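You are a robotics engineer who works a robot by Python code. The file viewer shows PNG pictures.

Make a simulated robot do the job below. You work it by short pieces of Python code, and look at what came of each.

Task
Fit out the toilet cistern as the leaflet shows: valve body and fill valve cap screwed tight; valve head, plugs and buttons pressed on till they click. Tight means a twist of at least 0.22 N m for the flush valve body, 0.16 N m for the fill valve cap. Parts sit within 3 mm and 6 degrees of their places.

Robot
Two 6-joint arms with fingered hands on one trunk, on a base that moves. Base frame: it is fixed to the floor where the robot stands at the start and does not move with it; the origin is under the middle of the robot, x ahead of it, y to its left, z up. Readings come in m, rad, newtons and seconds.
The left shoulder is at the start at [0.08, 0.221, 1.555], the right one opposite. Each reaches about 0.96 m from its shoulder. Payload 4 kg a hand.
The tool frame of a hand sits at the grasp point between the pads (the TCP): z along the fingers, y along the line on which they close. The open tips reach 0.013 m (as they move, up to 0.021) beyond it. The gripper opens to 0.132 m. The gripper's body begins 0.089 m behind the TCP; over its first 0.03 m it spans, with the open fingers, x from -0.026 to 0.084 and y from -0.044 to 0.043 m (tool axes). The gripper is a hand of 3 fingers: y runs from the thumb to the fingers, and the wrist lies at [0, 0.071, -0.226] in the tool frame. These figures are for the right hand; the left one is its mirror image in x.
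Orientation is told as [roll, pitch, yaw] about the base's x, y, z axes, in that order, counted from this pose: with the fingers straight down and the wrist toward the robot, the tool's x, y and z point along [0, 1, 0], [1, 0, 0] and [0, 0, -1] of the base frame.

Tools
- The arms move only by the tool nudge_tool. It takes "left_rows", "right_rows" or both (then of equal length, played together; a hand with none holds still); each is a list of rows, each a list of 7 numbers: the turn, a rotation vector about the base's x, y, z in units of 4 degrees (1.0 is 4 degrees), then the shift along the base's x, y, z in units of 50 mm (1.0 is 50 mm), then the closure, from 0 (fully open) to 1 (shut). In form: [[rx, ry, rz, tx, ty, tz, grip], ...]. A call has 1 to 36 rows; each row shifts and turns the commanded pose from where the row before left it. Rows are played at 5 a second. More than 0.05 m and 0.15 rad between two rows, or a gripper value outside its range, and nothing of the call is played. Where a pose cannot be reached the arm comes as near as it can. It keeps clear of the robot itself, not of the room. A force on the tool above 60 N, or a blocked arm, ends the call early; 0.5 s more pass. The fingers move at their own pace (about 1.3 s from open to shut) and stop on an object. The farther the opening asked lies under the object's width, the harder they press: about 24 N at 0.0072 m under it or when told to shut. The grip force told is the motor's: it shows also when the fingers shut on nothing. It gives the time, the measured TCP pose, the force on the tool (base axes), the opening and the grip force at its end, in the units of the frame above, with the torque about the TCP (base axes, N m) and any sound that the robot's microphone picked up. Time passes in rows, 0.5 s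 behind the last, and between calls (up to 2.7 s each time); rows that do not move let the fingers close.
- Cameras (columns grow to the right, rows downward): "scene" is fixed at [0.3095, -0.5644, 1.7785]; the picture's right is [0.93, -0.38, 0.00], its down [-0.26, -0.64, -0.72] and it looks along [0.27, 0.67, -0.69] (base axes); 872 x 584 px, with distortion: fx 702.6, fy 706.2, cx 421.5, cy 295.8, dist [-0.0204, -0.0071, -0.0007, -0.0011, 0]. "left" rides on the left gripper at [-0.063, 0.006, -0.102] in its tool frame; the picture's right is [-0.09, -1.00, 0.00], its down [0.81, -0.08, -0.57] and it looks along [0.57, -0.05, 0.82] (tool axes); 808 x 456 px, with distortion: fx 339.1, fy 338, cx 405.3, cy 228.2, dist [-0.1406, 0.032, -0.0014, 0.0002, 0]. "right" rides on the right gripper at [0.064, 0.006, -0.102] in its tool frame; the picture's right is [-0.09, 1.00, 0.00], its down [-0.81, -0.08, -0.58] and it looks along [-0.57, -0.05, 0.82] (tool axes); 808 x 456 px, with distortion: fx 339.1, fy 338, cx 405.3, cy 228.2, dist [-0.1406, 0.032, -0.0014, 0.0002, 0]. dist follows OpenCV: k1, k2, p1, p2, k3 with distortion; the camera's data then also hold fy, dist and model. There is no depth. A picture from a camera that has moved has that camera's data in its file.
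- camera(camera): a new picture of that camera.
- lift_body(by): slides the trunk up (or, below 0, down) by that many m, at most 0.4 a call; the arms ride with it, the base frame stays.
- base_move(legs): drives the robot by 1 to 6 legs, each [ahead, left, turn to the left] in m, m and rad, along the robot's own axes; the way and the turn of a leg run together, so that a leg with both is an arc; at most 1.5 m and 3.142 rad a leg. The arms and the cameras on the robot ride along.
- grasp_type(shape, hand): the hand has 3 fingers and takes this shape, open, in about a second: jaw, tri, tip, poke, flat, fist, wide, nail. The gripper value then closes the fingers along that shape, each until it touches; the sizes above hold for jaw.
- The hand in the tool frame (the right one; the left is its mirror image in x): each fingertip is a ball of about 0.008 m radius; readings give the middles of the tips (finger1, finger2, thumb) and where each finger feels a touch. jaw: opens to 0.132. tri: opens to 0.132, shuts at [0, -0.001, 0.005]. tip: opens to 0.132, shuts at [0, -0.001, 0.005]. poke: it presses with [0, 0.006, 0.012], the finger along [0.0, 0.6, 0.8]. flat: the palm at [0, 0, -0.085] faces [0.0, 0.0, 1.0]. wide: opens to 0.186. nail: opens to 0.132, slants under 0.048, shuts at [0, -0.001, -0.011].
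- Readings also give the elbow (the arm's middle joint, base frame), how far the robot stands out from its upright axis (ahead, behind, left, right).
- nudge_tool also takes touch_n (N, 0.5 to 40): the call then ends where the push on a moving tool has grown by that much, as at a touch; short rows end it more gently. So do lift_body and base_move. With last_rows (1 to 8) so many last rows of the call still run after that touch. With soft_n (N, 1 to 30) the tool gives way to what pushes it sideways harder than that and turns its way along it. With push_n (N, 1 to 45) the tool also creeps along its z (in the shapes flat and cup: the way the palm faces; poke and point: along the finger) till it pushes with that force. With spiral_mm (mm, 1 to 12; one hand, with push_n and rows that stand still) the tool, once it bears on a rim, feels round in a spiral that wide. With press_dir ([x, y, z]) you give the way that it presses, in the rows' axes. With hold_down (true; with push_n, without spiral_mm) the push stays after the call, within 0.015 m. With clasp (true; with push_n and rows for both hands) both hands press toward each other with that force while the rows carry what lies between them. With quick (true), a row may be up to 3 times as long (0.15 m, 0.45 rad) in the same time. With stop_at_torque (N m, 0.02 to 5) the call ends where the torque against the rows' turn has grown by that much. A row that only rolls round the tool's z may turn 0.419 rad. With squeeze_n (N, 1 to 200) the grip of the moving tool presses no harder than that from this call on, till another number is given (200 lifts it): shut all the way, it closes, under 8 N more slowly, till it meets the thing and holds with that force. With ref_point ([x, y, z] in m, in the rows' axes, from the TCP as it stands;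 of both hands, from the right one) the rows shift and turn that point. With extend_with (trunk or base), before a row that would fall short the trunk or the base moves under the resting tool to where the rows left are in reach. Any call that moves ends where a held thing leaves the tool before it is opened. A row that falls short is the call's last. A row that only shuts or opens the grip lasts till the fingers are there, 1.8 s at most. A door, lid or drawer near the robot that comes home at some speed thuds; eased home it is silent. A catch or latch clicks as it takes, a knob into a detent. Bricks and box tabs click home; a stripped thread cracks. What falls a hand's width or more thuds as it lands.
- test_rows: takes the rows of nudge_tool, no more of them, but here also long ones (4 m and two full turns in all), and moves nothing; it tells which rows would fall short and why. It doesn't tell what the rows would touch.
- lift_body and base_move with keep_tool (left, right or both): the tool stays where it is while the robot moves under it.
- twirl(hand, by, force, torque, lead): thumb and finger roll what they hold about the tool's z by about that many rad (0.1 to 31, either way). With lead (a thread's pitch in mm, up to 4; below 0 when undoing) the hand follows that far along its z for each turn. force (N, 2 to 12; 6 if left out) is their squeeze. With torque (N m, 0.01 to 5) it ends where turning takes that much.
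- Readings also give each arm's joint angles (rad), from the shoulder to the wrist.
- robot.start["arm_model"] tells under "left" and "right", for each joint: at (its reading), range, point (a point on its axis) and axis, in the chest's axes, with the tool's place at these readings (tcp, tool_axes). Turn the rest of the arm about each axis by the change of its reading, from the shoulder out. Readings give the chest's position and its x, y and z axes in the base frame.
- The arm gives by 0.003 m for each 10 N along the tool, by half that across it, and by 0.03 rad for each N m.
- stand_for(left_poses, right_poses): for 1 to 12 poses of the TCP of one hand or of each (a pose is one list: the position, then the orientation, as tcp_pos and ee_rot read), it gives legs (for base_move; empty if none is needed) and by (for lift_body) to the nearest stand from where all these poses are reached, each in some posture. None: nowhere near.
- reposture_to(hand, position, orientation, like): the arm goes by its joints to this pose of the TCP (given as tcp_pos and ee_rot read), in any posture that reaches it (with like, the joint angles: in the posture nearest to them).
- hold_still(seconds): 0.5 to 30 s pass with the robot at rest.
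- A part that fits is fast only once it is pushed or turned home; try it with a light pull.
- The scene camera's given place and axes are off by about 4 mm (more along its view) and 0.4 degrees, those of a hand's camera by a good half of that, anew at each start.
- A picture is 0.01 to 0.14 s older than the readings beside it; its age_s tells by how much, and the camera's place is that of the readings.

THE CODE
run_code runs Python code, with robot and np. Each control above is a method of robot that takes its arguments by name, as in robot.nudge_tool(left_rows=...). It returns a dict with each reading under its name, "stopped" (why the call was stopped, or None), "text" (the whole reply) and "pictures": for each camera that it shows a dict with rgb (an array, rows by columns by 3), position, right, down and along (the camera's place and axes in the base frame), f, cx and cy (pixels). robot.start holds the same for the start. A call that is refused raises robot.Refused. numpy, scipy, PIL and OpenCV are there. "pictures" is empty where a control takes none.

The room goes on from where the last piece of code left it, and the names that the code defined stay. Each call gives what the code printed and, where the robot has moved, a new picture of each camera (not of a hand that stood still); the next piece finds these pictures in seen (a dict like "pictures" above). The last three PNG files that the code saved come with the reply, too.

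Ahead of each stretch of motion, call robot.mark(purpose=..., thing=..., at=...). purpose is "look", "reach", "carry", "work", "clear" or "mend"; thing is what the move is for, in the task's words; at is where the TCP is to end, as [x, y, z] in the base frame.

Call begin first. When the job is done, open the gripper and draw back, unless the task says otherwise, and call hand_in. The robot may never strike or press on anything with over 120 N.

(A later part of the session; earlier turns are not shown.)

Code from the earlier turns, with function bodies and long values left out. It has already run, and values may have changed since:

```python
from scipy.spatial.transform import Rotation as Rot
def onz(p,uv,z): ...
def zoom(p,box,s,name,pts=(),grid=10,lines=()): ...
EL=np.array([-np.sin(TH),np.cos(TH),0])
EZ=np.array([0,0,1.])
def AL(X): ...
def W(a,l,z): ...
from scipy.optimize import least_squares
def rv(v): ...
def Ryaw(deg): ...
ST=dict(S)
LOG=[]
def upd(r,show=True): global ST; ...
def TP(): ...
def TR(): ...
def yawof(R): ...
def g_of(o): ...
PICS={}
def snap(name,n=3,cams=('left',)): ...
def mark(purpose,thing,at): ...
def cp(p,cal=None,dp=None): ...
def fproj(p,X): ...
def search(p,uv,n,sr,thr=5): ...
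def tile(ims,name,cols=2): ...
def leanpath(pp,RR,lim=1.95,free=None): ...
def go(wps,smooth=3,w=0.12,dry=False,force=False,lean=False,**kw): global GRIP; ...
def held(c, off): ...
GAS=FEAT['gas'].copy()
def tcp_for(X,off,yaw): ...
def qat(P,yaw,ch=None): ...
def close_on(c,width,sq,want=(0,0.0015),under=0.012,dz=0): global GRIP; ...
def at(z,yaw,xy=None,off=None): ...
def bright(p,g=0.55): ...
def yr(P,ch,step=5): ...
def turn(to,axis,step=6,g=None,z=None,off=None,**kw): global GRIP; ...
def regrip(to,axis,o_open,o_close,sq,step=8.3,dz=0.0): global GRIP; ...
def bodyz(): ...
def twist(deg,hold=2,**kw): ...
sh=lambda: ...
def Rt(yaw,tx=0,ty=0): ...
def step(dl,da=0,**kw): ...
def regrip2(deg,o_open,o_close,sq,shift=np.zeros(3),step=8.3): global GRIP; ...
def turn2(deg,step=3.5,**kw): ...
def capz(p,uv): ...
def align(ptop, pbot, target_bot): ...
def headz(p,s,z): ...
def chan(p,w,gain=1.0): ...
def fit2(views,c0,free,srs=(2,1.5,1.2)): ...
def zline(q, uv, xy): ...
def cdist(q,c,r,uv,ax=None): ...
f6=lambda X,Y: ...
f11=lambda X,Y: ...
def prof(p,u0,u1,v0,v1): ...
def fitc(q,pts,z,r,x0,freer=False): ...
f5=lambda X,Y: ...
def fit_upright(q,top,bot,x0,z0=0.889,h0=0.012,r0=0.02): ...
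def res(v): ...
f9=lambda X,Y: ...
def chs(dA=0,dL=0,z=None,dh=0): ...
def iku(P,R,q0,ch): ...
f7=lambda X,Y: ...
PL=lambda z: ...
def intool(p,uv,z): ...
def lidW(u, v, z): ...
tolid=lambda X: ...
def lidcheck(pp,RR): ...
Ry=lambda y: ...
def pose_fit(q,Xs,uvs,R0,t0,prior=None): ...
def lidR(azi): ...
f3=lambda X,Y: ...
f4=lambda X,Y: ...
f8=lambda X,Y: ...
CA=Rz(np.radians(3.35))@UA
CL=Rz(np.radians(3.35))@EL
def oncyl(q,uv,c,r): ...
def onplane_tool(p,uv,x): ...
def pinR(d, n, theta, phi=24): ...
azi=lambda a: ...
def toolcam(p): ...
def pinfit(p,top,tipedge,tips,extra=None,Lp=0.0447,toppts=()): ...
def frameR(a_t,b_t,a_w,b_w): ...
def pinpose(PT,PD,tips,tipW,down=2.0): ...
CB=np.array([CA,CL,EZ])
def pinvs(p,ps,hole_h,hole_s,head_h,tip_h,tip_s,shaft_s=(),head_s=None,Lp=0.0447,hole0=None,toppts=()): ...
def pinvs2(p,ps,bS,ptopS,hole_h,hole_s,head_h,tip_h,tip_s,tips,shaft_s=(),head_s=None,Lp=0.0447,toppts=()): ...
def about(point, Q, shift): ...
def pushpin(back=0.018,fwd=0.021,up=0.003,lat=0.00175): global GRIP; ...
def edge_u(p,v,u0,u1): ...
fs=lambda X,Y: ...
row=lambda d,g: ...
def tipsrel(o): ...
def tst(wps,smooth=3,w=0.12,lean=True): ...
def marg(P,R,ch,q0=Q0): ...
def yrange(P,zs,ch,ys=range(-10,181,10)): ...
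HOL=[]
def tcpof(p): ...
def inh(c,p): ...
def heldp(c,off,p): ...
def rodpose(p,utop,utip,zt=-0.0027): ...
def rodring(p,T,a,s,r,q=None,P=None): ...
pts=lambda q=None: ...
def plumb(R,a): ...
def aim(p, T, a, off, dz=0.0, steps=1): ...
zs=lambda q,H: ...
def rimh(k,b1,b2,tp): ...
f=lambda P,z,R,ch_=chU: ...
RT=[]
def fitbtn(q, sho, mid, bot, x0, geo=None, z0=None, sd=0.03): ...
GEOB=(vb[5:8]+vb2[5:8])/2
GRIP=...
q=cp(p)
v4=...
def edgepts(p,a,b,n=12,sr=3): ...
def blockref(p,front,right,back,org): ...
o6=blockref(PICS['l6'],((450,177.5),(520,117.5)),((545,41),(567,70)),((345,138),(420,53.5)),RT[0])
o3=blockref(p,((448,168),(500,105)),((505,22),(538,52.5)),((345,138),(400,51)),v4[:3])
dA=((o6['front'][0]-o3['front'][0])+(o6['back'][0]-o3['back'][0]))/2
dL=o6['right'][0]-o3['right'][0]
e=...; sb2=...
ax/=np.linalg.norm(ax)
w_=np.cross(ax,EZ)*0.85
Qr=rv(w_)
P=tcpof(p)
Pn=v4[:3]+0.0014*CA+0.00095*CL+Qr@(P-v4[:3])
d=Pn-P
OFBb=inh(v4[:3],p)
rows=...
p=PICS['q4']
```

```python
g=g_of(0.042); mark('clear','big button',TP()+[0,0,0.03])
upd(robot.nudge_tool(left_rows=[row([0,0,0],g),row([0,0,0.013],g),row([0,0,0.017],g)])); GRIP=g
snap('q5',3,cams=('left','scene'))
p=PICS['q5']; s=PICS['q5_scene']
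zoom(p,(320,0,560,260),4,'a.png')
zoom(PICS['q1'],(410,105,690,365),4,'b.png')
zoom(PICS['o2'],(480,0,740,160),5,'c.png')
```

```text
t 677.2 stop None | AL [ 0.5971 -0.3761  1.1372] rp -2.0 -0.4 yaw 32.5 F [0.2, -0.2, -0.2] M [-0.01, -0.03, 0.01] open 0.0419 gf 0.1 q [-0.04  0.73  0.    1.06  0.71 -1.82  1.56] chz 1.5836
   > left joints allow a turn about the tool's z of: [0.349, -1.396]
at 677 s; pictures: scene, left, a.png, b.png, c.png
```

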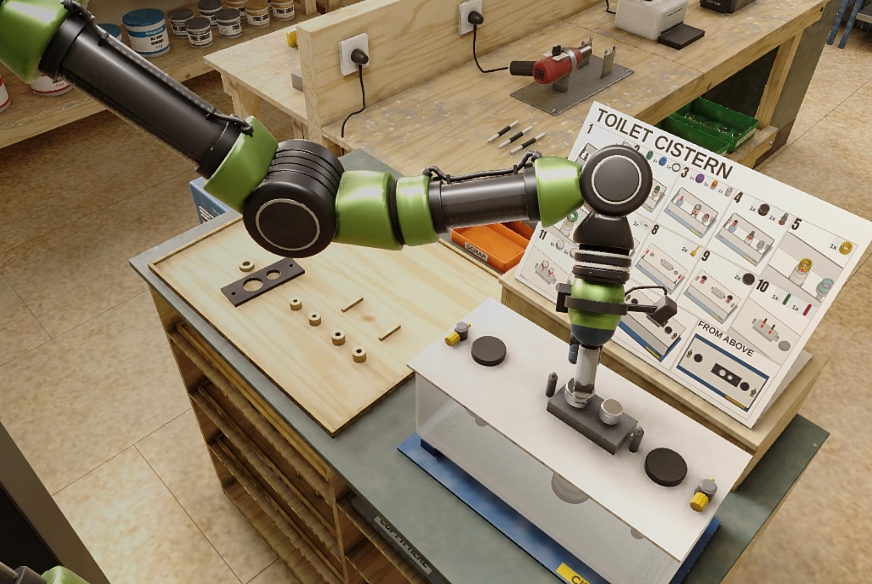

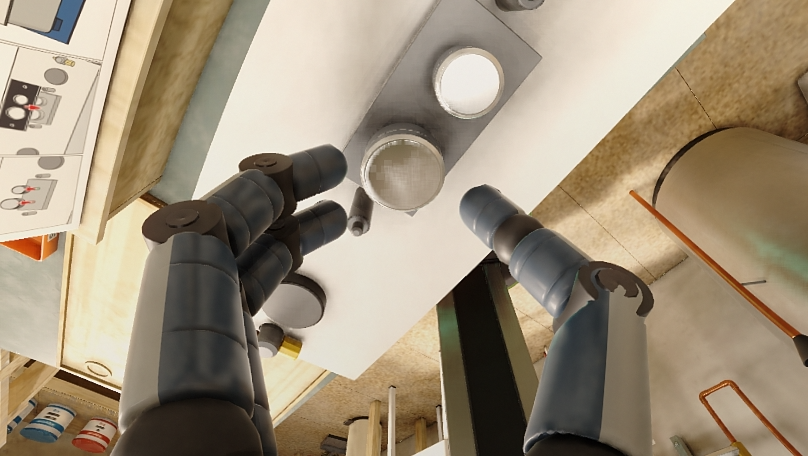

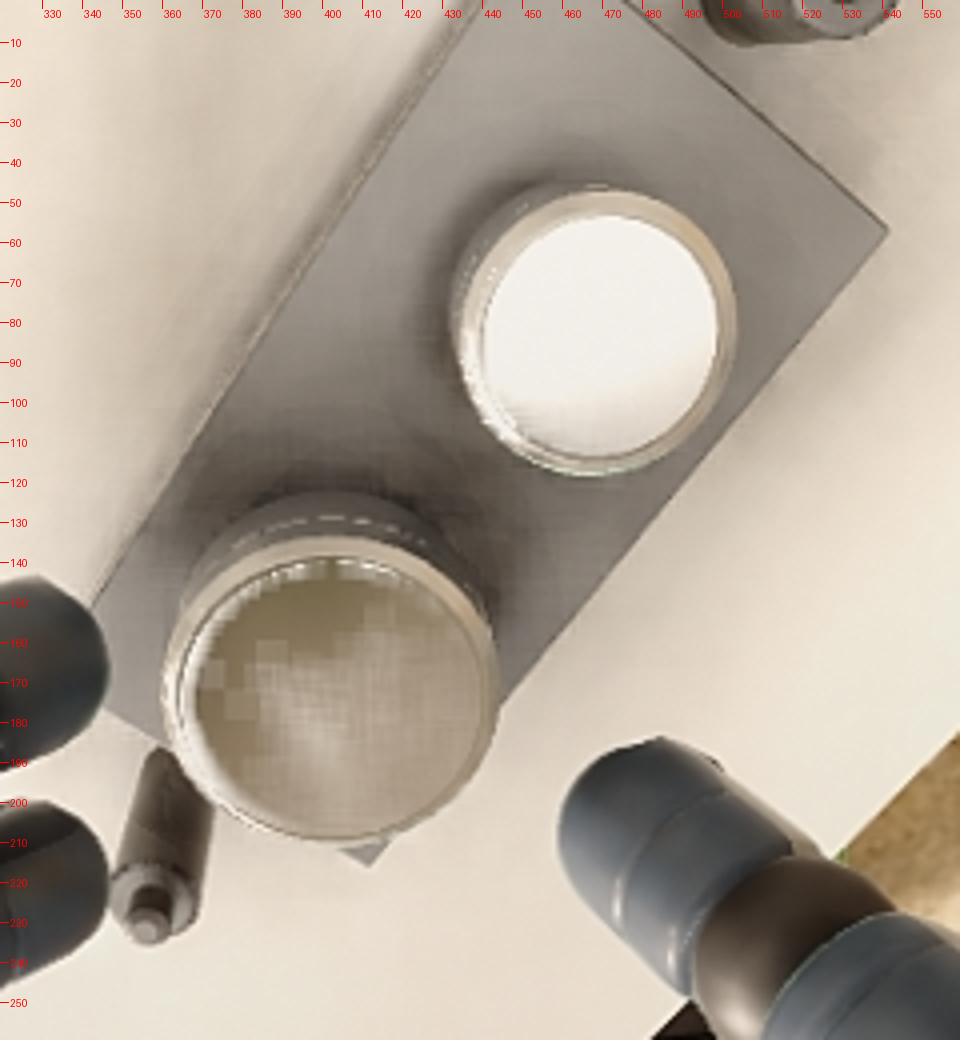

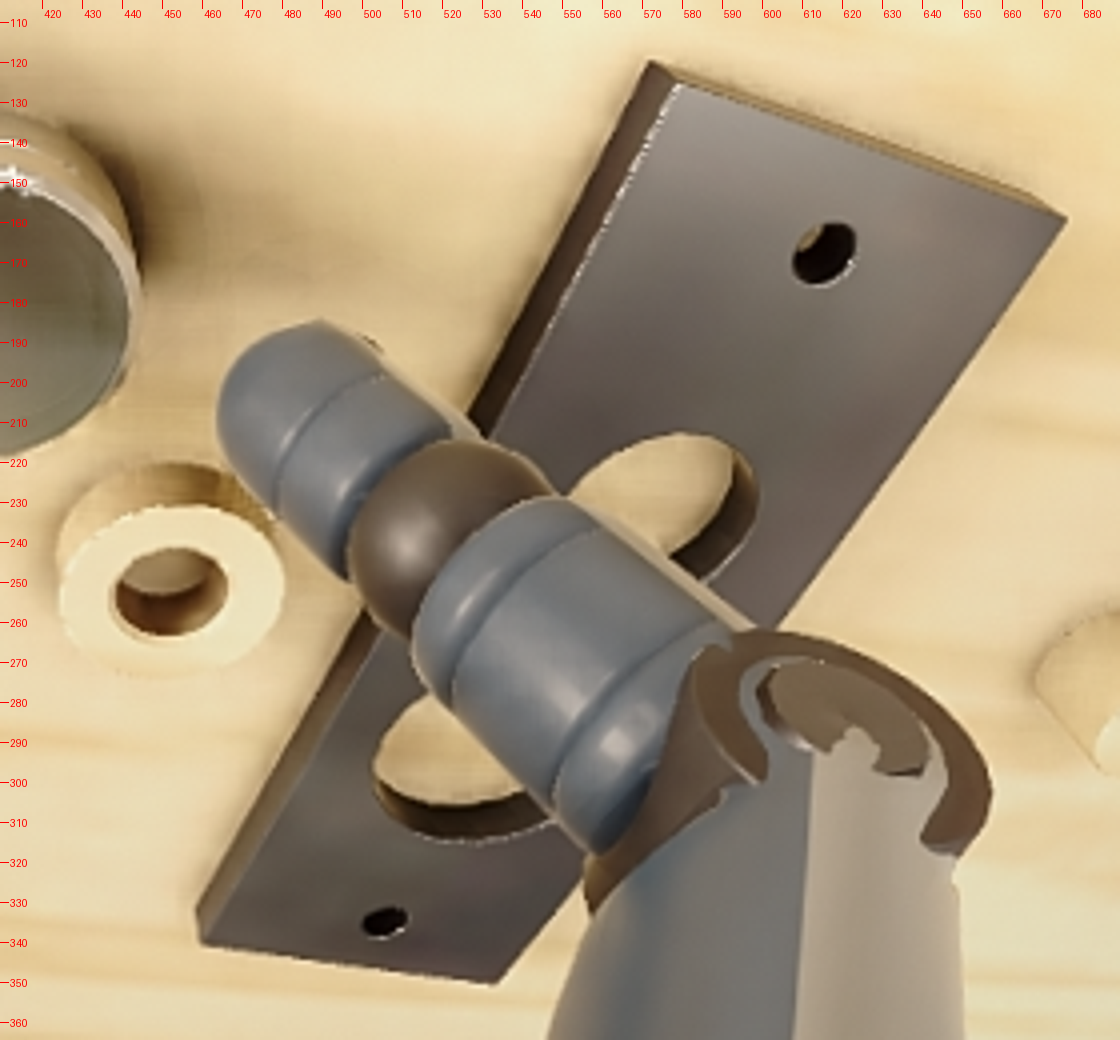

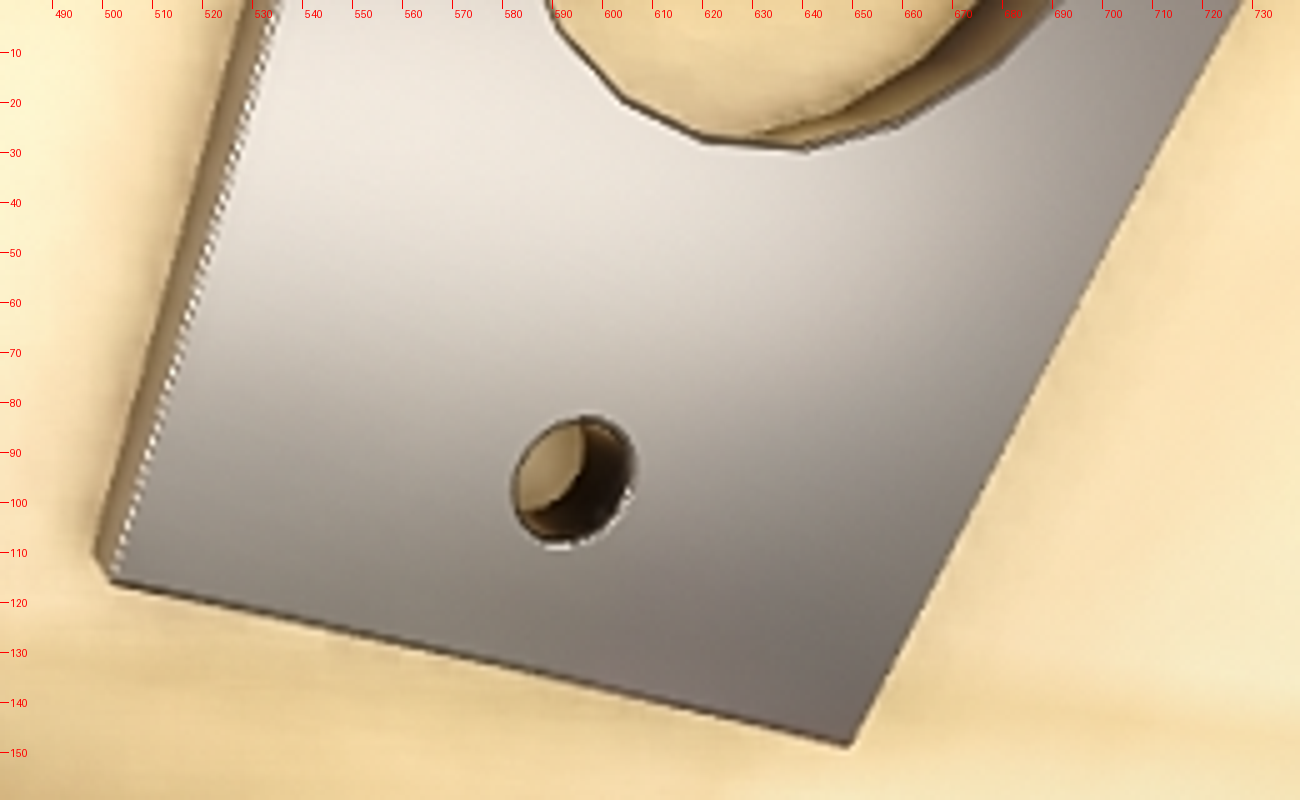

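```python
q=cp(PICS['q1'])
for b,t_ in (((571.8,119.2),(579,125)),((458,331.5),(459.5,340.3))):
    X=onz(q,np.array(b),0.889); print('thick',zline(q,np.array(t_),X)-0.889)
qq=cp(PICS['o2']); X=onz(qq,np.array([497.8,110.]),0.889); print('thick',zline(qq,np.array([501.5,116.]),X)-0.889)
qq=cp(PICS['j1'])
for b,t_ in (((404,359.5),(404,367.7)),((436,390),(436.3,398.3)),((269.7,400.5),(267.7,407.5))):
    X=onz(qq,np.array(b),0.889); print('thick',zline(qq,np.array(t_),X)-0.889)
ZPT=0.896
C=onz(q,np.array([(579,125),(676.3,159),(533.3,350.3),(459.5,340.3)]),ZPT); print([AL(c_).round(4) for c_ in C]); print([np.linalg.norm(C[i]-C[(i+1)%4]).round(4) for i in range(4)])
Hp=onz(q,np.array([(615.3,168),(505.5,334.7)]),ZPT); print([AL(h_).round(4) for h_ in Hp],np.linalg.norm(Hp[0]-Hp[1]),np.degrees(np.arctan2(*AL(Hp[0]-Hp[1])[[1,0]])))
qq=cp(PICS['o2']); ph_,e=fitc(qq,[(581.8,97),(586,86),(596,82.5),(604,86),(606.8,93),(603,103),(592,109),(584.5,105)],ZPT,0.003,Hp[1],True); print('peg hole d',ph_[3]*2e3,e)
bh_,e=fitc(q,[(502.3,296),(507,285),(517,278),(507,308),(516,313),(527,315),(538,313.7),(547,310.5)],ZPT,0.019,Hp.mean(0),True); print('big hole',AL(bh_[:3]),bh_[3]*2e3,e)
sh_,e=fitc(q,[(552,228),(564,217),(580,212.5),(593,216),(599,227),(596,239),(586,249)],ZPT,0.014,Hp.mean(0),True); print('small hole',AL(sh_[:3]),sh_[3]*2e3,e)
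wh,e=fitc(q,[(424.3,253),(432,238),(452,230.5),(472,236),(480.5,249),(470,266),(450,272),(432,267)],0.899,0.0145,W(0.55,0.343,0),True); print('holder',AL(wh[:3]),wh[3],e)
# pegs
for k,uvs in (('k7',((484.2,103.8),)),): pass
tile([zoom(PICS['k7'],(465,70,540,150),9,None,grid=5),zoom(PICS['g7'],(325,240,385,350),6.5,None,grid=5)],'a.png')
```

```text
thick 0.007620273451309889
thick 0.00726700715232631
thick 0.007319460940278022
thick 0.007348055799628828
thick 0.007818124301813834
thick 0.007099805873456488
[array([0.6165, 0.3017, 0.896 ]), array([0.612 , 0.2463, 0.896 ]), array([0.4626, 0.2586, 0.896 ]), array([0.4672, 0.314 , 0.896 ])]
[np.float64(0.0556), np.float64(0.1499), np.float64(0.0556), np.float64(0.1498)]
[array([0.6013, 0.2751, 0.896 ]), array([0.4773, 0.2852, 0.896 ])] 0.12440219714173789 -4.651586907287348
peg hole d 8.353472452387727 0.4360720697010361
big hole [-0.3205  0.8266  0.896 ] -1978.4871895530634 9.961962116427003
small hole [ 3.5648 -0.3888  0.896 ] -6140.923895051153 11.668665144066185
holder [0.5425 0.3392 0.899 ] 0.014052389741990317 0.4592832890137424
at 677 s; pictures: a.png
```

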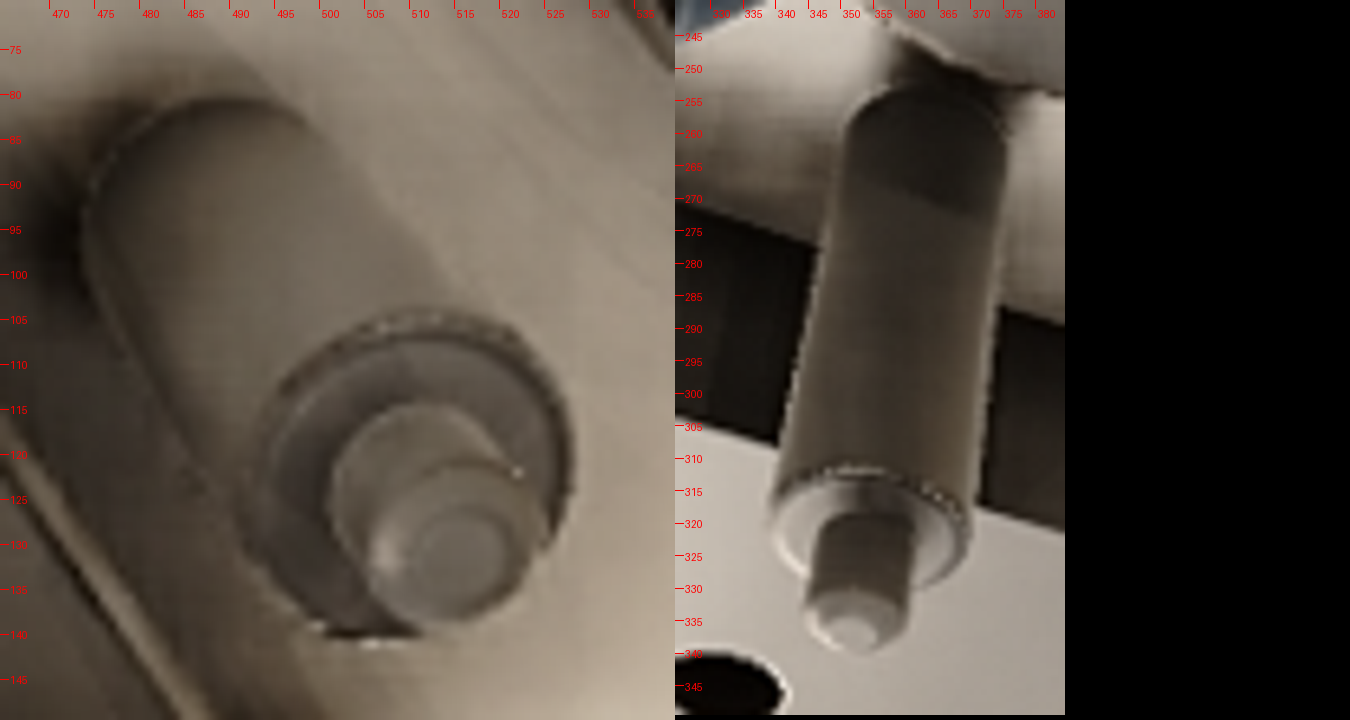

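```python
print('gasket',GAS)
ZPT=0.8964
q=cp(PICS['q1']); Hp=onz(q,np.array([(615.3,168),(505.5,334.7)]),ZPT); PLC=Hp.mean(0); ex=(Hp[1]-Hp[0])/np.linalg.norm(Hp[1]-Hp[0])
bh_,e=fitc(q,[(502.3,296),(507,285),(517,278),(507,308),(516,313),(527,315),(538,313.7),(547,310.5)],ZPT,0.019,PLC+0.022*ex,True); print('big hole',(bh_[:3]-PLC)@ex,bh_[3]*2e3,e)
sh_,e=fitc(q,[(552,228),(564,217),(580,212.5),(593,216),(599,227),(596,239),(586,249)],ZPT,0.014,PLC-0.022*ex,True); print('small hole',(sh_[:3]-PLC)@ex,sh_[3]*2e3,e)
YP=85.35; RPk=Rt(YP,-0.8,0)
hov=np.r_[PLC[:2],0.926]
wps=[(W(0.565,-0.28,1.14),45,None,0.035),(W(0.56,-0.07,1.125),64,None,0.045),(W(0.545,0.18,1.01),82,g_of(0.064),0.045),(hov+[0,0,0.025]-0.015*EL,RPk,g_of(0.064),0.035),(hov,RPk,g_of(0.064),0.02)]
t=tst(wps)
if 'every row' in t:
    mark('reach','plate',hov); go(wps,lean=True)
    snap('w1',3,cams=('left','scene'))
    p=PICS['w1']
    zoom(bright(p,0.8),(290,0,530,400),3,'a.png')
```

```text
gasket [0.5054 0.4022 0.8966 0.0289 0.0076]
big hole 0.021785700332609983 38.586974751363705 0.44569732388402067
small hole -0.022392322824918584 27.592597052778252 0.18899254596282475
lean [0, 0, 0, 0, 0, 0, 2, 4, 6, 6, 8, 8, 8, 8, 8, 8, 8, 6, 4, 2, 0, 0]
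rows 21 bad [] qmin [-0.04 -0.18  0.    1.03  0.55 -1.95  0.97] qmax [ 1.4   0.74  0.    2.1   0.78 -1.81  1.85] elbow zmin 1.207
every row is in reach
left fingertips at the last pose, as now bent (base frame): [[0.401, 0.49, 0.921], [0.378, 0.483, 0.921], [0.406, 0.43, 0.921]]
lean [0, 0, 0, 0, 0, 0, 2, 4, 6, 6, 8, 8, 8, 8, 8, 8, 8, 6, 4, 2, 0, 0]
rows 21 bad [] qmin [-0.04 -0.18  0.    1.03  0.55 -1.95  0.97] qmax [ 1.4   0.74  0.    2.1   0.78 -1.81  1.85] elbow zmin 1.207
t 681.9 stop None | AL [0.5388 0.2803 0.9259] rp -0.3 -0.6 yaw 85.4 F [1.3, 1.1, 0.1] M [0.01, 0.0, 0.0] open 0.0628 gf 0.2 q [ 1.4   0.02  0.    1.5   0.55 -1.94  0.96] chz 1.5833
   > left joints allow a turn about the tool's z of: [0.175, -1.92]
at 682 s; pictures: scene, left, a.png
```

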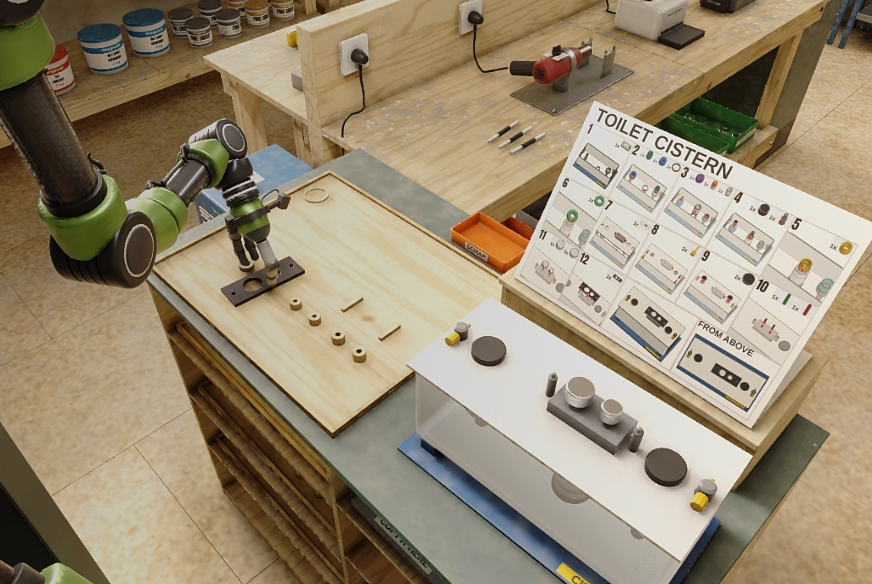

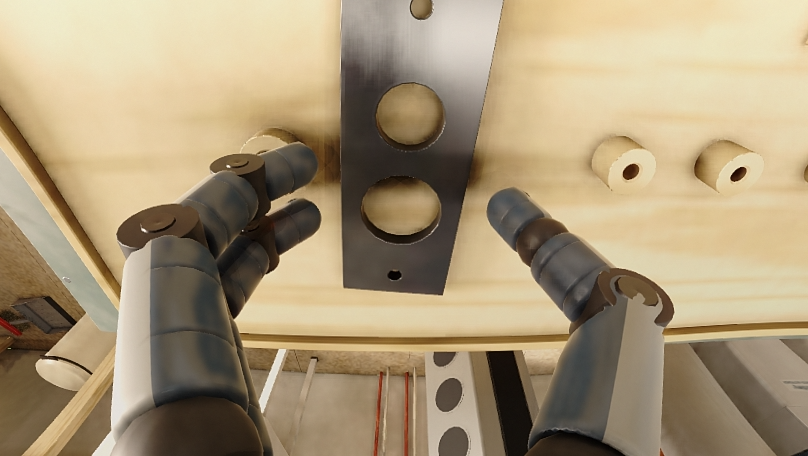

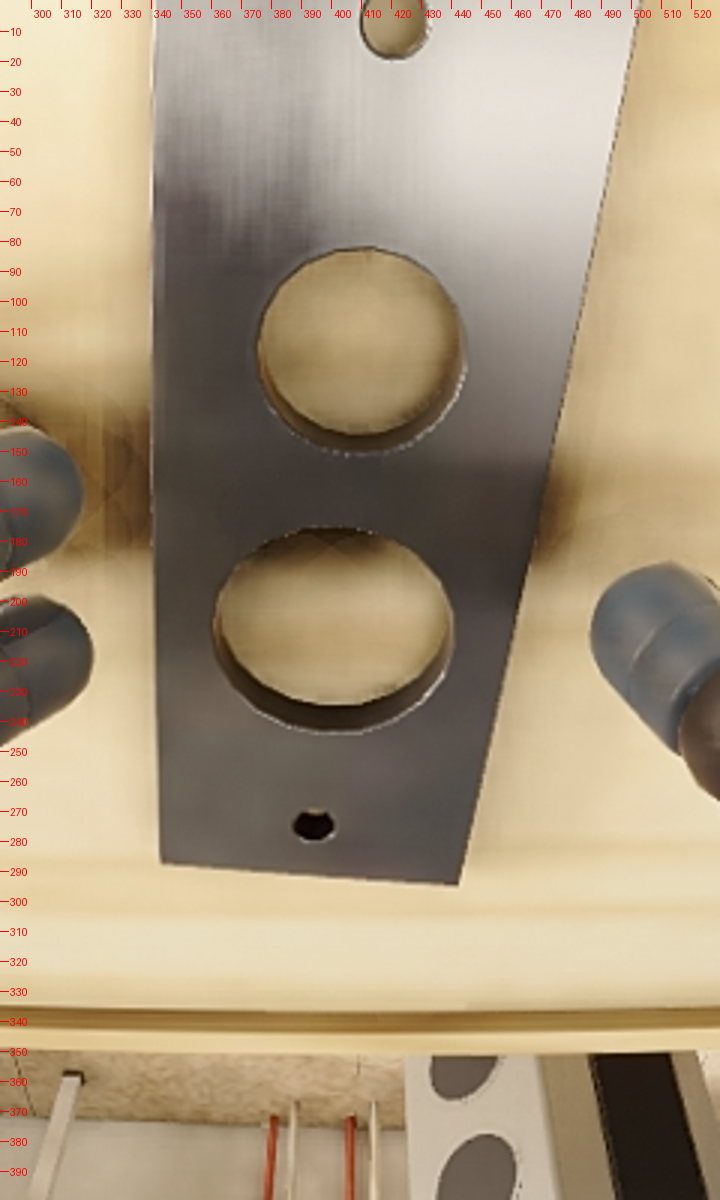

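```python
PM=dict(w=0.02775,l=0.075,pg=0.0622,rp=0.004,rb=0.0187,rs=0.0139,xb=0.022,xs=-0.022)
def platepts(M=PM):
    X=[];Tn=[];tag=[]
    for sg in (1,-1):
        for x in np.linspace(-0.066,0.07,28):
            X.append([x,sg*M['w'],0]);Tn.append([1,0,0]);tag.append('s')
    for y in np.linspace(-0.023,0.023,10): X.append([M['l'],y,0]);Tn.append([0,1,0]);tag.append('e')
    for cx,r_,n,tg in ((M['xb'],M['rb'],32,'b'),(M['xs'],M['rs'],28,'m'),(M['pg'],M['rp'],10,'p'),(-M['pg'],M['rp'],12,'p')):
        for t_ in np.linspace(0,2*np.pi,n,endpoint=False): X.append([cx+r_*np.cos(t_),r_*np.sin(t_),0]);Tn.append([-np.sin(t_),np.cos(t_),0]);tag.append(tg)
    return np.array(X),np.array(Tn),np.array(tag)
def platefit(p,C,Rp,free=(0,1,5),srs=(6,3,1.5),mask=None,geo=()):
    q=cp(p); M=dict(PM)
    for sr in srs:
        X,Tn,tag=platepts(M); U=fproj(q,C+X@Rp.T); tg=fproj(q,C+(X+1e-4*Tn)@Rp.T)-U; n=np.c_[tg[:,1],-tg[:,0]]; n/=np.linalg.norm(n,axis=1)[:,None]
        u_,ok=search(p,U,n,sr)
        if mask is not None: ok&=mask(U,X)
        def mk(v):
            d=np.zeros(6); d[list(free)]=v[:len(free)]; M2=dict(M)
            for k,g_ in enumerate(geo): M2[g_]=M[g_]+v[len(free)+k]
            return C+Rp@d[:3],Rp@rv(d[3:]+1e-12),M2
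        def res(v):
            C2,R2,M2=mk(v); return ((fproj(q,C2+platepts(M2)[0][ok]@R2.T)-u_[ok])*n[ok]).sum(1)
        s_=least_squares(res,np.zeros(len(free)+len(geo)),loss='cauchy',f_scale=0.5,x_scale=[1e-3 if k<3 else 0.01 for k in free]+[1e-3]*len(geo)); C,Rp,M=mk(s_.x)
    print('plate',AL(C).round(4),'yaw %.2f'%yawof(Rp),'n',ok.sum(),'med %.2f'%np.median(np.abs(s_.fun)),'in hand',(inh(C,p)*1e3).round(1),Rot.from_matrix(p['R'].T@Rp).as_rotvec(degrees=True).round(2),{k:round(M[k]*1e3,2) for k in geo})
    return C,Rp,M
PC,PRm,M_=platefit(p,PLC,Ryaw(85.35),geo=('w','l','pg','rp','rb','rs','xb'))
zoom(bright(p,0.8),(290,0,530,310),4,'a.png',pts=list(fproj(cp(p),PC+platepts(M_)[0]@PRm.T)))
print(ST['left_fingertips'])
```

```text
plate [0.5396 0.2812 0.8964] yaw 85.31 n 141 med 0.22 in hand [-1.  -0.2 30. ] [0.63 0.29 0.06] {'w': np.float64(27.54), 'l': np.float64(73.8), 'pg': np.float64(61.11), 'rp': np.float64(3.68), 'rb': np.float64(18.48), 'rs': np.float64(13.41), 'xb': np.float64(21.52)}
[[-0.012, 0.0387, 0.005], [0.0123, 0.039, 0.0041], [0.0003, -0.0418, 0.0047]]
at 682 s; pictures: a.png
```

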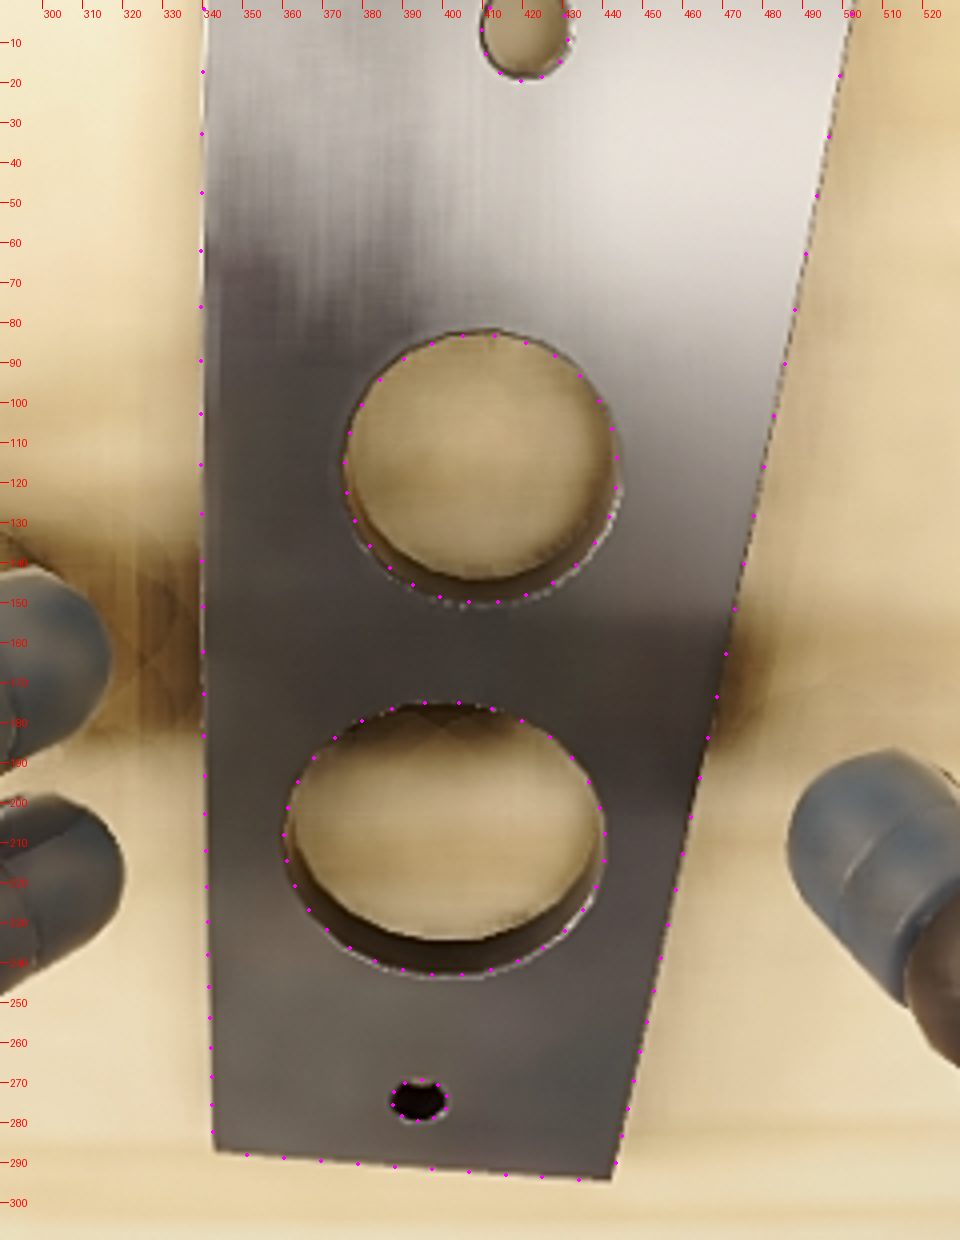

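```python
PM.update(w=0.0276,l=0.0742,pg=0.0614,rp=0.0037,rb=0.01855,rs=0.01348,xb=0.0217,xs=-0.0219)
d=TR()@np.array([-0.0007,-0.0006,0]); d[2]=0
mark('reach','plate',np.r_[PC[:2],0.9035])
rows=[row(d-0.005*EZ,GRIP)]+[row([0,0,-0.005],GRIP)]*2+[row([0,0,-0.003],GRIP)]+[row([0,0,-0.0012],GRIP)]*8
r=upd(robot.nudge_tool(left_rows=rows,touch_n=3)); print(ST['left_fingertips'])
snap('w2',3)
p=PICS['w2']
PC,PRm,_=platefit(p,PC,PRm)
```

```text
t 684.3 stop stopped in row 9 (left hand): the force on the tool changed by as much as was asked; the commanded pose now lies on the row's line, as far along as the tool got | AL [0.5395 0.2799 0.9043] rp -0.3 -0.9 yaw 85.6 F [0.5, -2.0, 1.5] M [0.03, 0.08, 0.02] open 0.0624 gf 0.1 q [ 1.4   0.03  0.    1.42  0.54 -1.88  0.93] chz 1.5833
   > left_touch: [-, [0.0097, 0.0464, 0.007], -]
   > left joints allow a turn about the tool's z of: [0.349, -1.92]
   > stopped in row 9 (left hand): the force on the tool changed by as much as was asked; the commanded pose now lies on the row's line, as far along as the tool got
[[-0.012, 0.0387, 0.005], [0.0123, 0.039, 0.0041], [0.0003, -0.0418, 0.0047]]
plate [0.5415 0.2798 0.8964] yaw 85.42 n 126 med 0.54 in hand [-1.6  0.3  7.6] [0.92 0.29 0.18] {}
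at 684 s; pictures: scene, left
```

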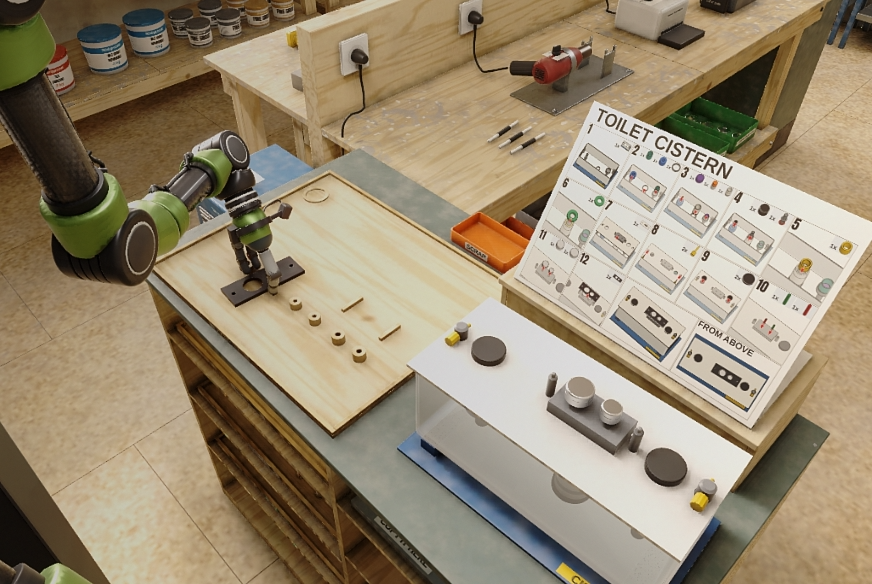

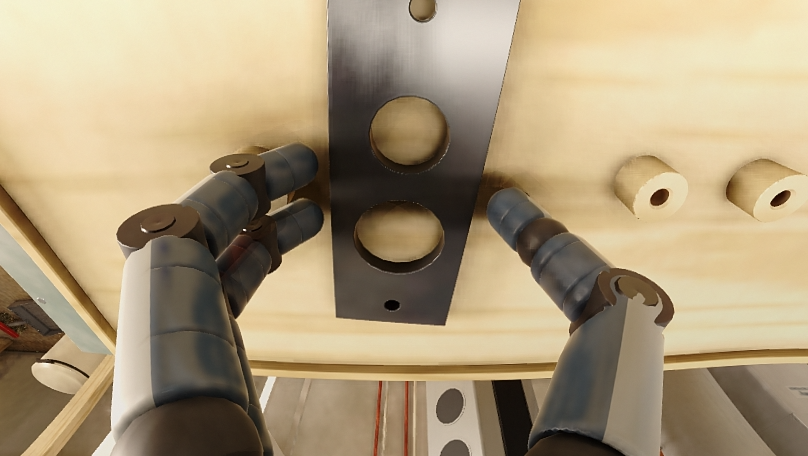

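```python
PC,PRm,_=platefit(p,PC,PRm,free=(0,1,2,5))
GRIP=g_of(0.058)
rows=[row([0,0,0],GRIP)]+[row([0,0,-0.001],GRIP)]*6
r=upd(robot.nudge_tool(left_rows=rows,touch_n=3)); print(ST['left_fingertips'])
snap('w3',3)
p=PICS['w3']
PC,PRm,_=platefit(p,PC,PRm,free=(0,1,2,5))
```

```text
plate [0.5409 0.2798 0.8949] yaw 85.13 n 140 med 0.22 in hand [-1.   0.2  9.1] [0.92 0.28 0.47] {}
t 686.1 stop stopped in row 5 (left hand): the force on the tool changed by as much as was asked; the commanded pose now lies on the row's line, as far along as the tool got | AL [0.5396 0.2803 0.9033] rp -0.2 -0.7 yaw 85.5 F [0.0, -0.6, 1.0] M [-0.04, 0.0, 0.02] open 0.0583 gf 0.0 q [ 1.4   0.03  0.    1.42  0.54 -1.88  0.93] chz 1.5833
   > left_touch: [-, [0.0092, 0.0463, 0.0047], [0.0007, -0.0419, 0.0138]]
   > left joints allow a turn about the tool's z of: [0.349, -1.92]
   > stopped in row 5 (left hand): the force on the tool changed by as much as was asked; the commanded pose now lies on the row's line, as far along as the tool got
[[-0.0122, 0.0382, 0.0046], [0.0124, 0.0372, 0.0055], [0.0003, -0.0385, 0.0043]]
plate [0.5412 0.2806 0.8961] yaw 85.17 n 143 med 0.26 in hand [-0.4  0.7  7.7] [0.69 0.23 0.37] {}
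at 686 s; pictures: scene, left
```

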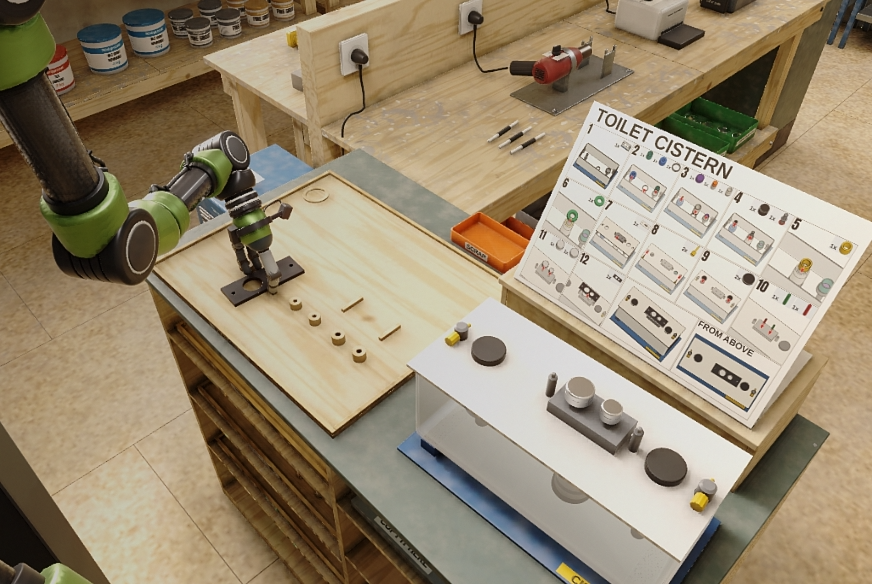

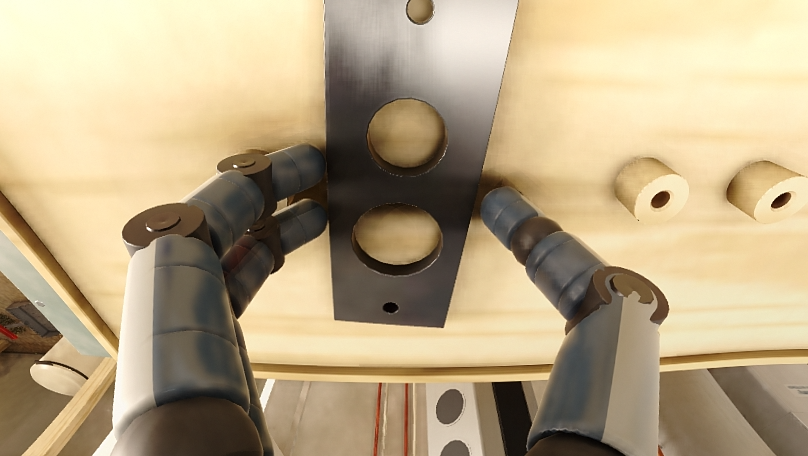

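```python
GRIP=g_of(0.04)
r=upd(robot.nudge_tool(left_rows=[row([0,0,0],GRIP)]*2,squeeze_n=8,push_n=3)); print(ST['left_fingertips'])
snap('w4',2); p=PICS['w4']; PC,PRm,_=platefit(p,PC,PRm,free=(0,1,2,3,4,5))
tc=r.get('left_touch')
if tc and all(x is not None for x in tc):
    OFL=inh(PC,p); RLT=p['R'].T@PRm
    mark('carry','plate',W(0.5984,-0.399,1.112))
    r=upd(robot.nudge_tool(left_rows=[row([0,0,0.005],GRIP),row([0,0,0.008],GRIP)])); print(ST['left_fingertips'])
    snap('w5',2,cams=('left','scene')); p=PICS['w5']; PC,PRm,_=platefit(p,tcpof(p)+p['R']@OFL,p['R']@RLT,free=(0,1,2,3,4,5),srs=(8,4,2,1.5))
```

```text
t 687.2 stop None | AL [0.5395 0.2804 0.9031] rp -0.3 -0.7 yaw 85.5 F [0.2, 0.1, 1.3] M [-0.01, 0.05, -0.02] open 0.0517 gf 7.6 q [ 1.4   0.03  0.    1.42  0.54 -1.88  0.93] chz 1.5833
   > left_mean force: [0.21, -1.03, 2.25]
   > left_touch: [[-0.0104, 0.0285, 0.0071], [0.0132, 0.0276, 0.0067], [-0.0004, -0.0278, 0.0066]]
   > left joints allow a turn about the tool's z of: [0.349, -1.92]
[[-0.0115, 0.0341, 0.0045], [0.0124, 0.0335, 0.0044], [0.0007, -0.0352, 0.0044]]
plate [0.5409 0.2795 0.8956] yaw 85.16 n 138 med 0.26 in hand [-0.  -0.4  8. ] [0.61 0.64 0.38] {}
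t 688.4 stop stopped in row 2 (left hand): the held thing left the tool; the commanded pose is now the measured one | AL [0.5395 0.2808 0.916 ] rp -0.2 -0.7 yaw 85.5 F [-0.5, 0.6, -0.9] M [0.01, 0.01, 0.0] open 0.0353 gf 7.9 q [ 1.4   0.02  0.    1.46  0.55 -1.91  0.95] chz 1.5833
   > left joints allow a turn about the tool's z of: [0.175, -1.92]
   > stopped in row 2 (left hand): the held thing left the tool; the commanded pose is now the measured one
[[-0.0119, 0.0233, 0.0043], [0.012, 0.0236, 0.0044], [-0.0004, -0.023, 0.0027]]
plate [0.5393 0.2797 0.9024] yaw 84.19 n 100 med 0.42 in hand [-1.1 -0.6 12.6] [-4.05  2.56  1.28] {}
at 688 s; pictures: scene, left
```

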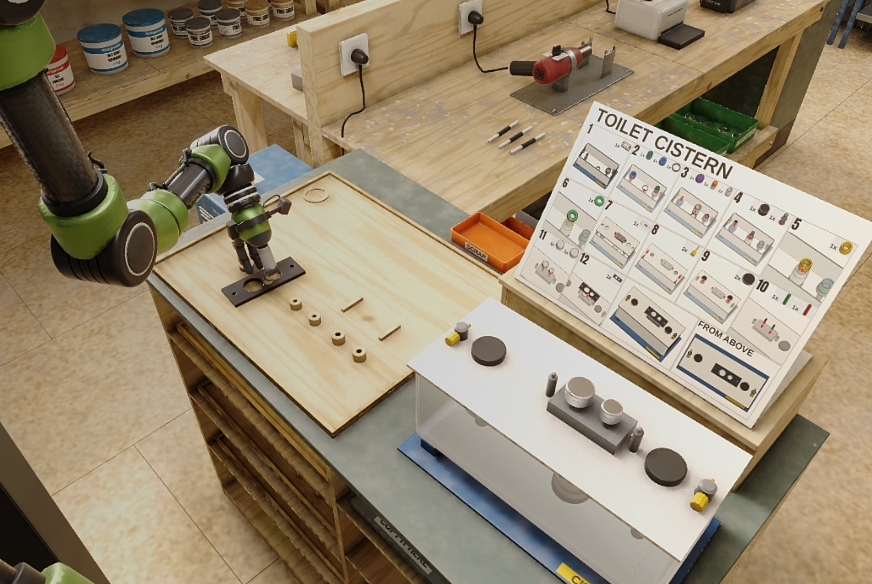

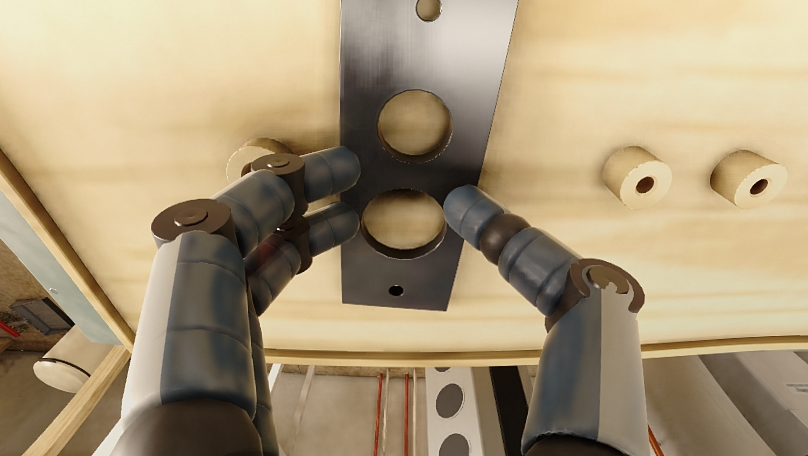

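```python
for r_ in LOG[:16]:
    print(r_.get('time'),r_.get('left_shape'),AL(r_['left_tcp_pos']).round(4),r_['left_force'],r_['left_opening'],r_['left_grip_force'],r_['left_fingertips'],r_.get('left_touch'))
print([k for k in PICS.keys()][:20])
print(sorted(set(r_.get('left_shape') for r_ in LOG)))
last=None
for r_ in LOG:
    if r_.get('left_shape')!=last: print(r_['time'],r_.get('left_shape')); last=r_.get('left_shape')
```

```text
7.2 jaw [0.4504 0.4426 1.0498] [0.2, 0.3, 0.3] 0.09 0.1 [[-0.0111, 0.0532, 0.0049], [0.0119, 0.0534, 0.0045], [0.0001, -0.054, 0.0035]] None
8.9 jaw [0.6325 0.2025 1.0502] [-0.5, -0.7, 0.8] 0.09 0.1 [[-0.0111, 0.0532, 0.0049], [0.0119, 0.0534, 0.0045], [0.0001, -0.054, 0.0035]] None
10.7 jaw [0.6194 0.1918 0.9453] [0.0, 0.3, 0.3] 0.0734 0.1 [[-0.0122, 0.0442, 0.0055], [0.0124, 0.0453, 0.0051], [-0.0001, -0.0457, 0.0038]] None
13.9 jaw [0.6175 0.1864 0.9024] [-0.6, -0.1, 0.2] 0.0734 0.0 [[-0.0122, 0.0442, 0.0055], [0.0124, 0.0453, 0.0051], [-0.0001, -0.0457, 0.0038]] None
16.3 jaw [0.5812 0.1554 0.9033] [0.2, -0.2, 0.6] 0.0709 0.2 [[-0.0122, 0.0442, 0.0055], [0.0121, 0.0444, 0.005], [-0.0009, -0.0439, 0.0042]] [None, [0.0132, 0.0448, 0.0145], None]
17.3 jaw [0.5813 0.1554 0.9034] [0.3, -0.8, 0.6] 0.051 10.2 [[-0.0116, 0.0338, 0.0052], [0.0117, 0.0332, 0.0054], [0.0006, -0.0336, 0.004]] [[-0.0079, 0.0291, 0.0062], [0.0077, 0.0279, 0.0065], [0.0003, -0.0274, 0.0052]]
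21.7 jaw [ 0.6095 -0.2505  1.1369] [0.1, 0.7, 0.3] 0.0501 9.8 [[-0.0116, 0.0338, 0.0052], [0.0117, 0.0332, 0.0054], [0.0006, -0.0336, 0.004]] [[-0.0093, 0.0291, 0.0062], [0.0078, 0.0281, 0.0056], [-0.0007, -0.0272, 0.0072]]
23.5 jaw [ 0.5993 -0.3842  1.0834] [-0.3, -0.5, -1.0] 0.05 9.9 [[-0.0116, 0.0338, 0.0052], [0.0117, 0.0332, 0.0054], [0.0006, -0.0336, 0.004]] [[-0.0088, 0.029, 0.0062], [0.0073, 0.0284, 0.0063], [-0.0005, -0.0267, 0.0072]]
25.4 jaw [ 0.5989 -0.3983  0.96  ] [0.3, -0.6, 0.4] 0.0499 10.4 [[-0.0116, 0.0338, 0.0052], [0.012, 0.0318, 0.005], [0.0006, -0.0336, 0.004]] [[-0.0083, 0.0286, 0.0059], [0.0082, 0.0278, 0.0062], [0.0006, -0.0274, 0.0067]]
28.0 jaw [ 0.5969 -0.3979  0.9296] [0.9, -0.4, 2.7] 0.0492 9.3 [[-0.0125, 0.0326, 0.0041], [0.012, 0.0318, 0.005], [0.0006, -0.0336, 0.004]] [[-0.0096, 0.029, 0.0062], [0.0081, 0.0272, 0.0074], [0.0005, -0.0279, 0.0067]]
29.8 jaw [ 0.5964 -0.3979  0.9298] [0.4, 0.4, 0.4] 0.072 0.1 [[-0.0126, 0.0443, 0.0051], [0.012, 0.0445, 0.0049], [0.0, -0.0449, 0.0041]] None
31.2 jaw [ 0.5972 -0.3969  1.01  ] [-0.1, 0.2, -0.5] 0.072 0.0 [[-0.0126, 0.0443, 0.0051], [0.012, 0.0445, 0.0049], [0.0, -0.0449, 0.0041]] None
32.2 jaw [ 0.5963 -0.3961  1.0413] [0.1, 0.1, 0.1] 0.072 0.0 [[-0.0126, 0.0443, 0.0051], [0.012, 0.0445, 0.0049], [0.0, -0.0449, 0.0041]] None
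38.1 jaw [0.5062 0.3951 0.9897] [0.1, -0.2, 0.1] 0.0773 0.0 [[-0.0118, 0.0478, 0.0046], [0.0117, 0.0468, 0.0053], [0.0002, -0.0475, 0.0033]] None
39.4 jaw [0.505  0.3918 0.9341] [-0.8, -0.3, 0.1] 0.0773 0.0 [[-0.0118, 0.0478, 0.0046], [0.0117, 0.0468, 0.0053], [0.0002, -0.0475, 0.0033]] None
40.7 jaw [0.5085 0.3932 0.9329] [0.7, 0.1, 0.5] 0.0506 14.0 [[-0.0124, 0.0337, 0.0062], [0.0122, 0.0335, 0.0043], [0.0009, -0.0329, 0.003]] [[-0.0091, 0.0286, 0.0046], [0.0086, 0.028, 0.0048], [-0.0003, -0.0266, 0.0046]]
['start', 'a1', 'a2', 'a2_scene', 'sc0', 'a3', 'a4', 'a4_scene', 'a5', 'g0', 'g1', 'g2', 'g3', 'g4', 'g5', 'f1', 'f2', 'f3', 'f4', 'f4_scene']
['jaw', 'tip', 'tri']
7.2 jaw
99.7 tri
475.3 tip
at 688 s; pictures: none, as the robot has not moved
```

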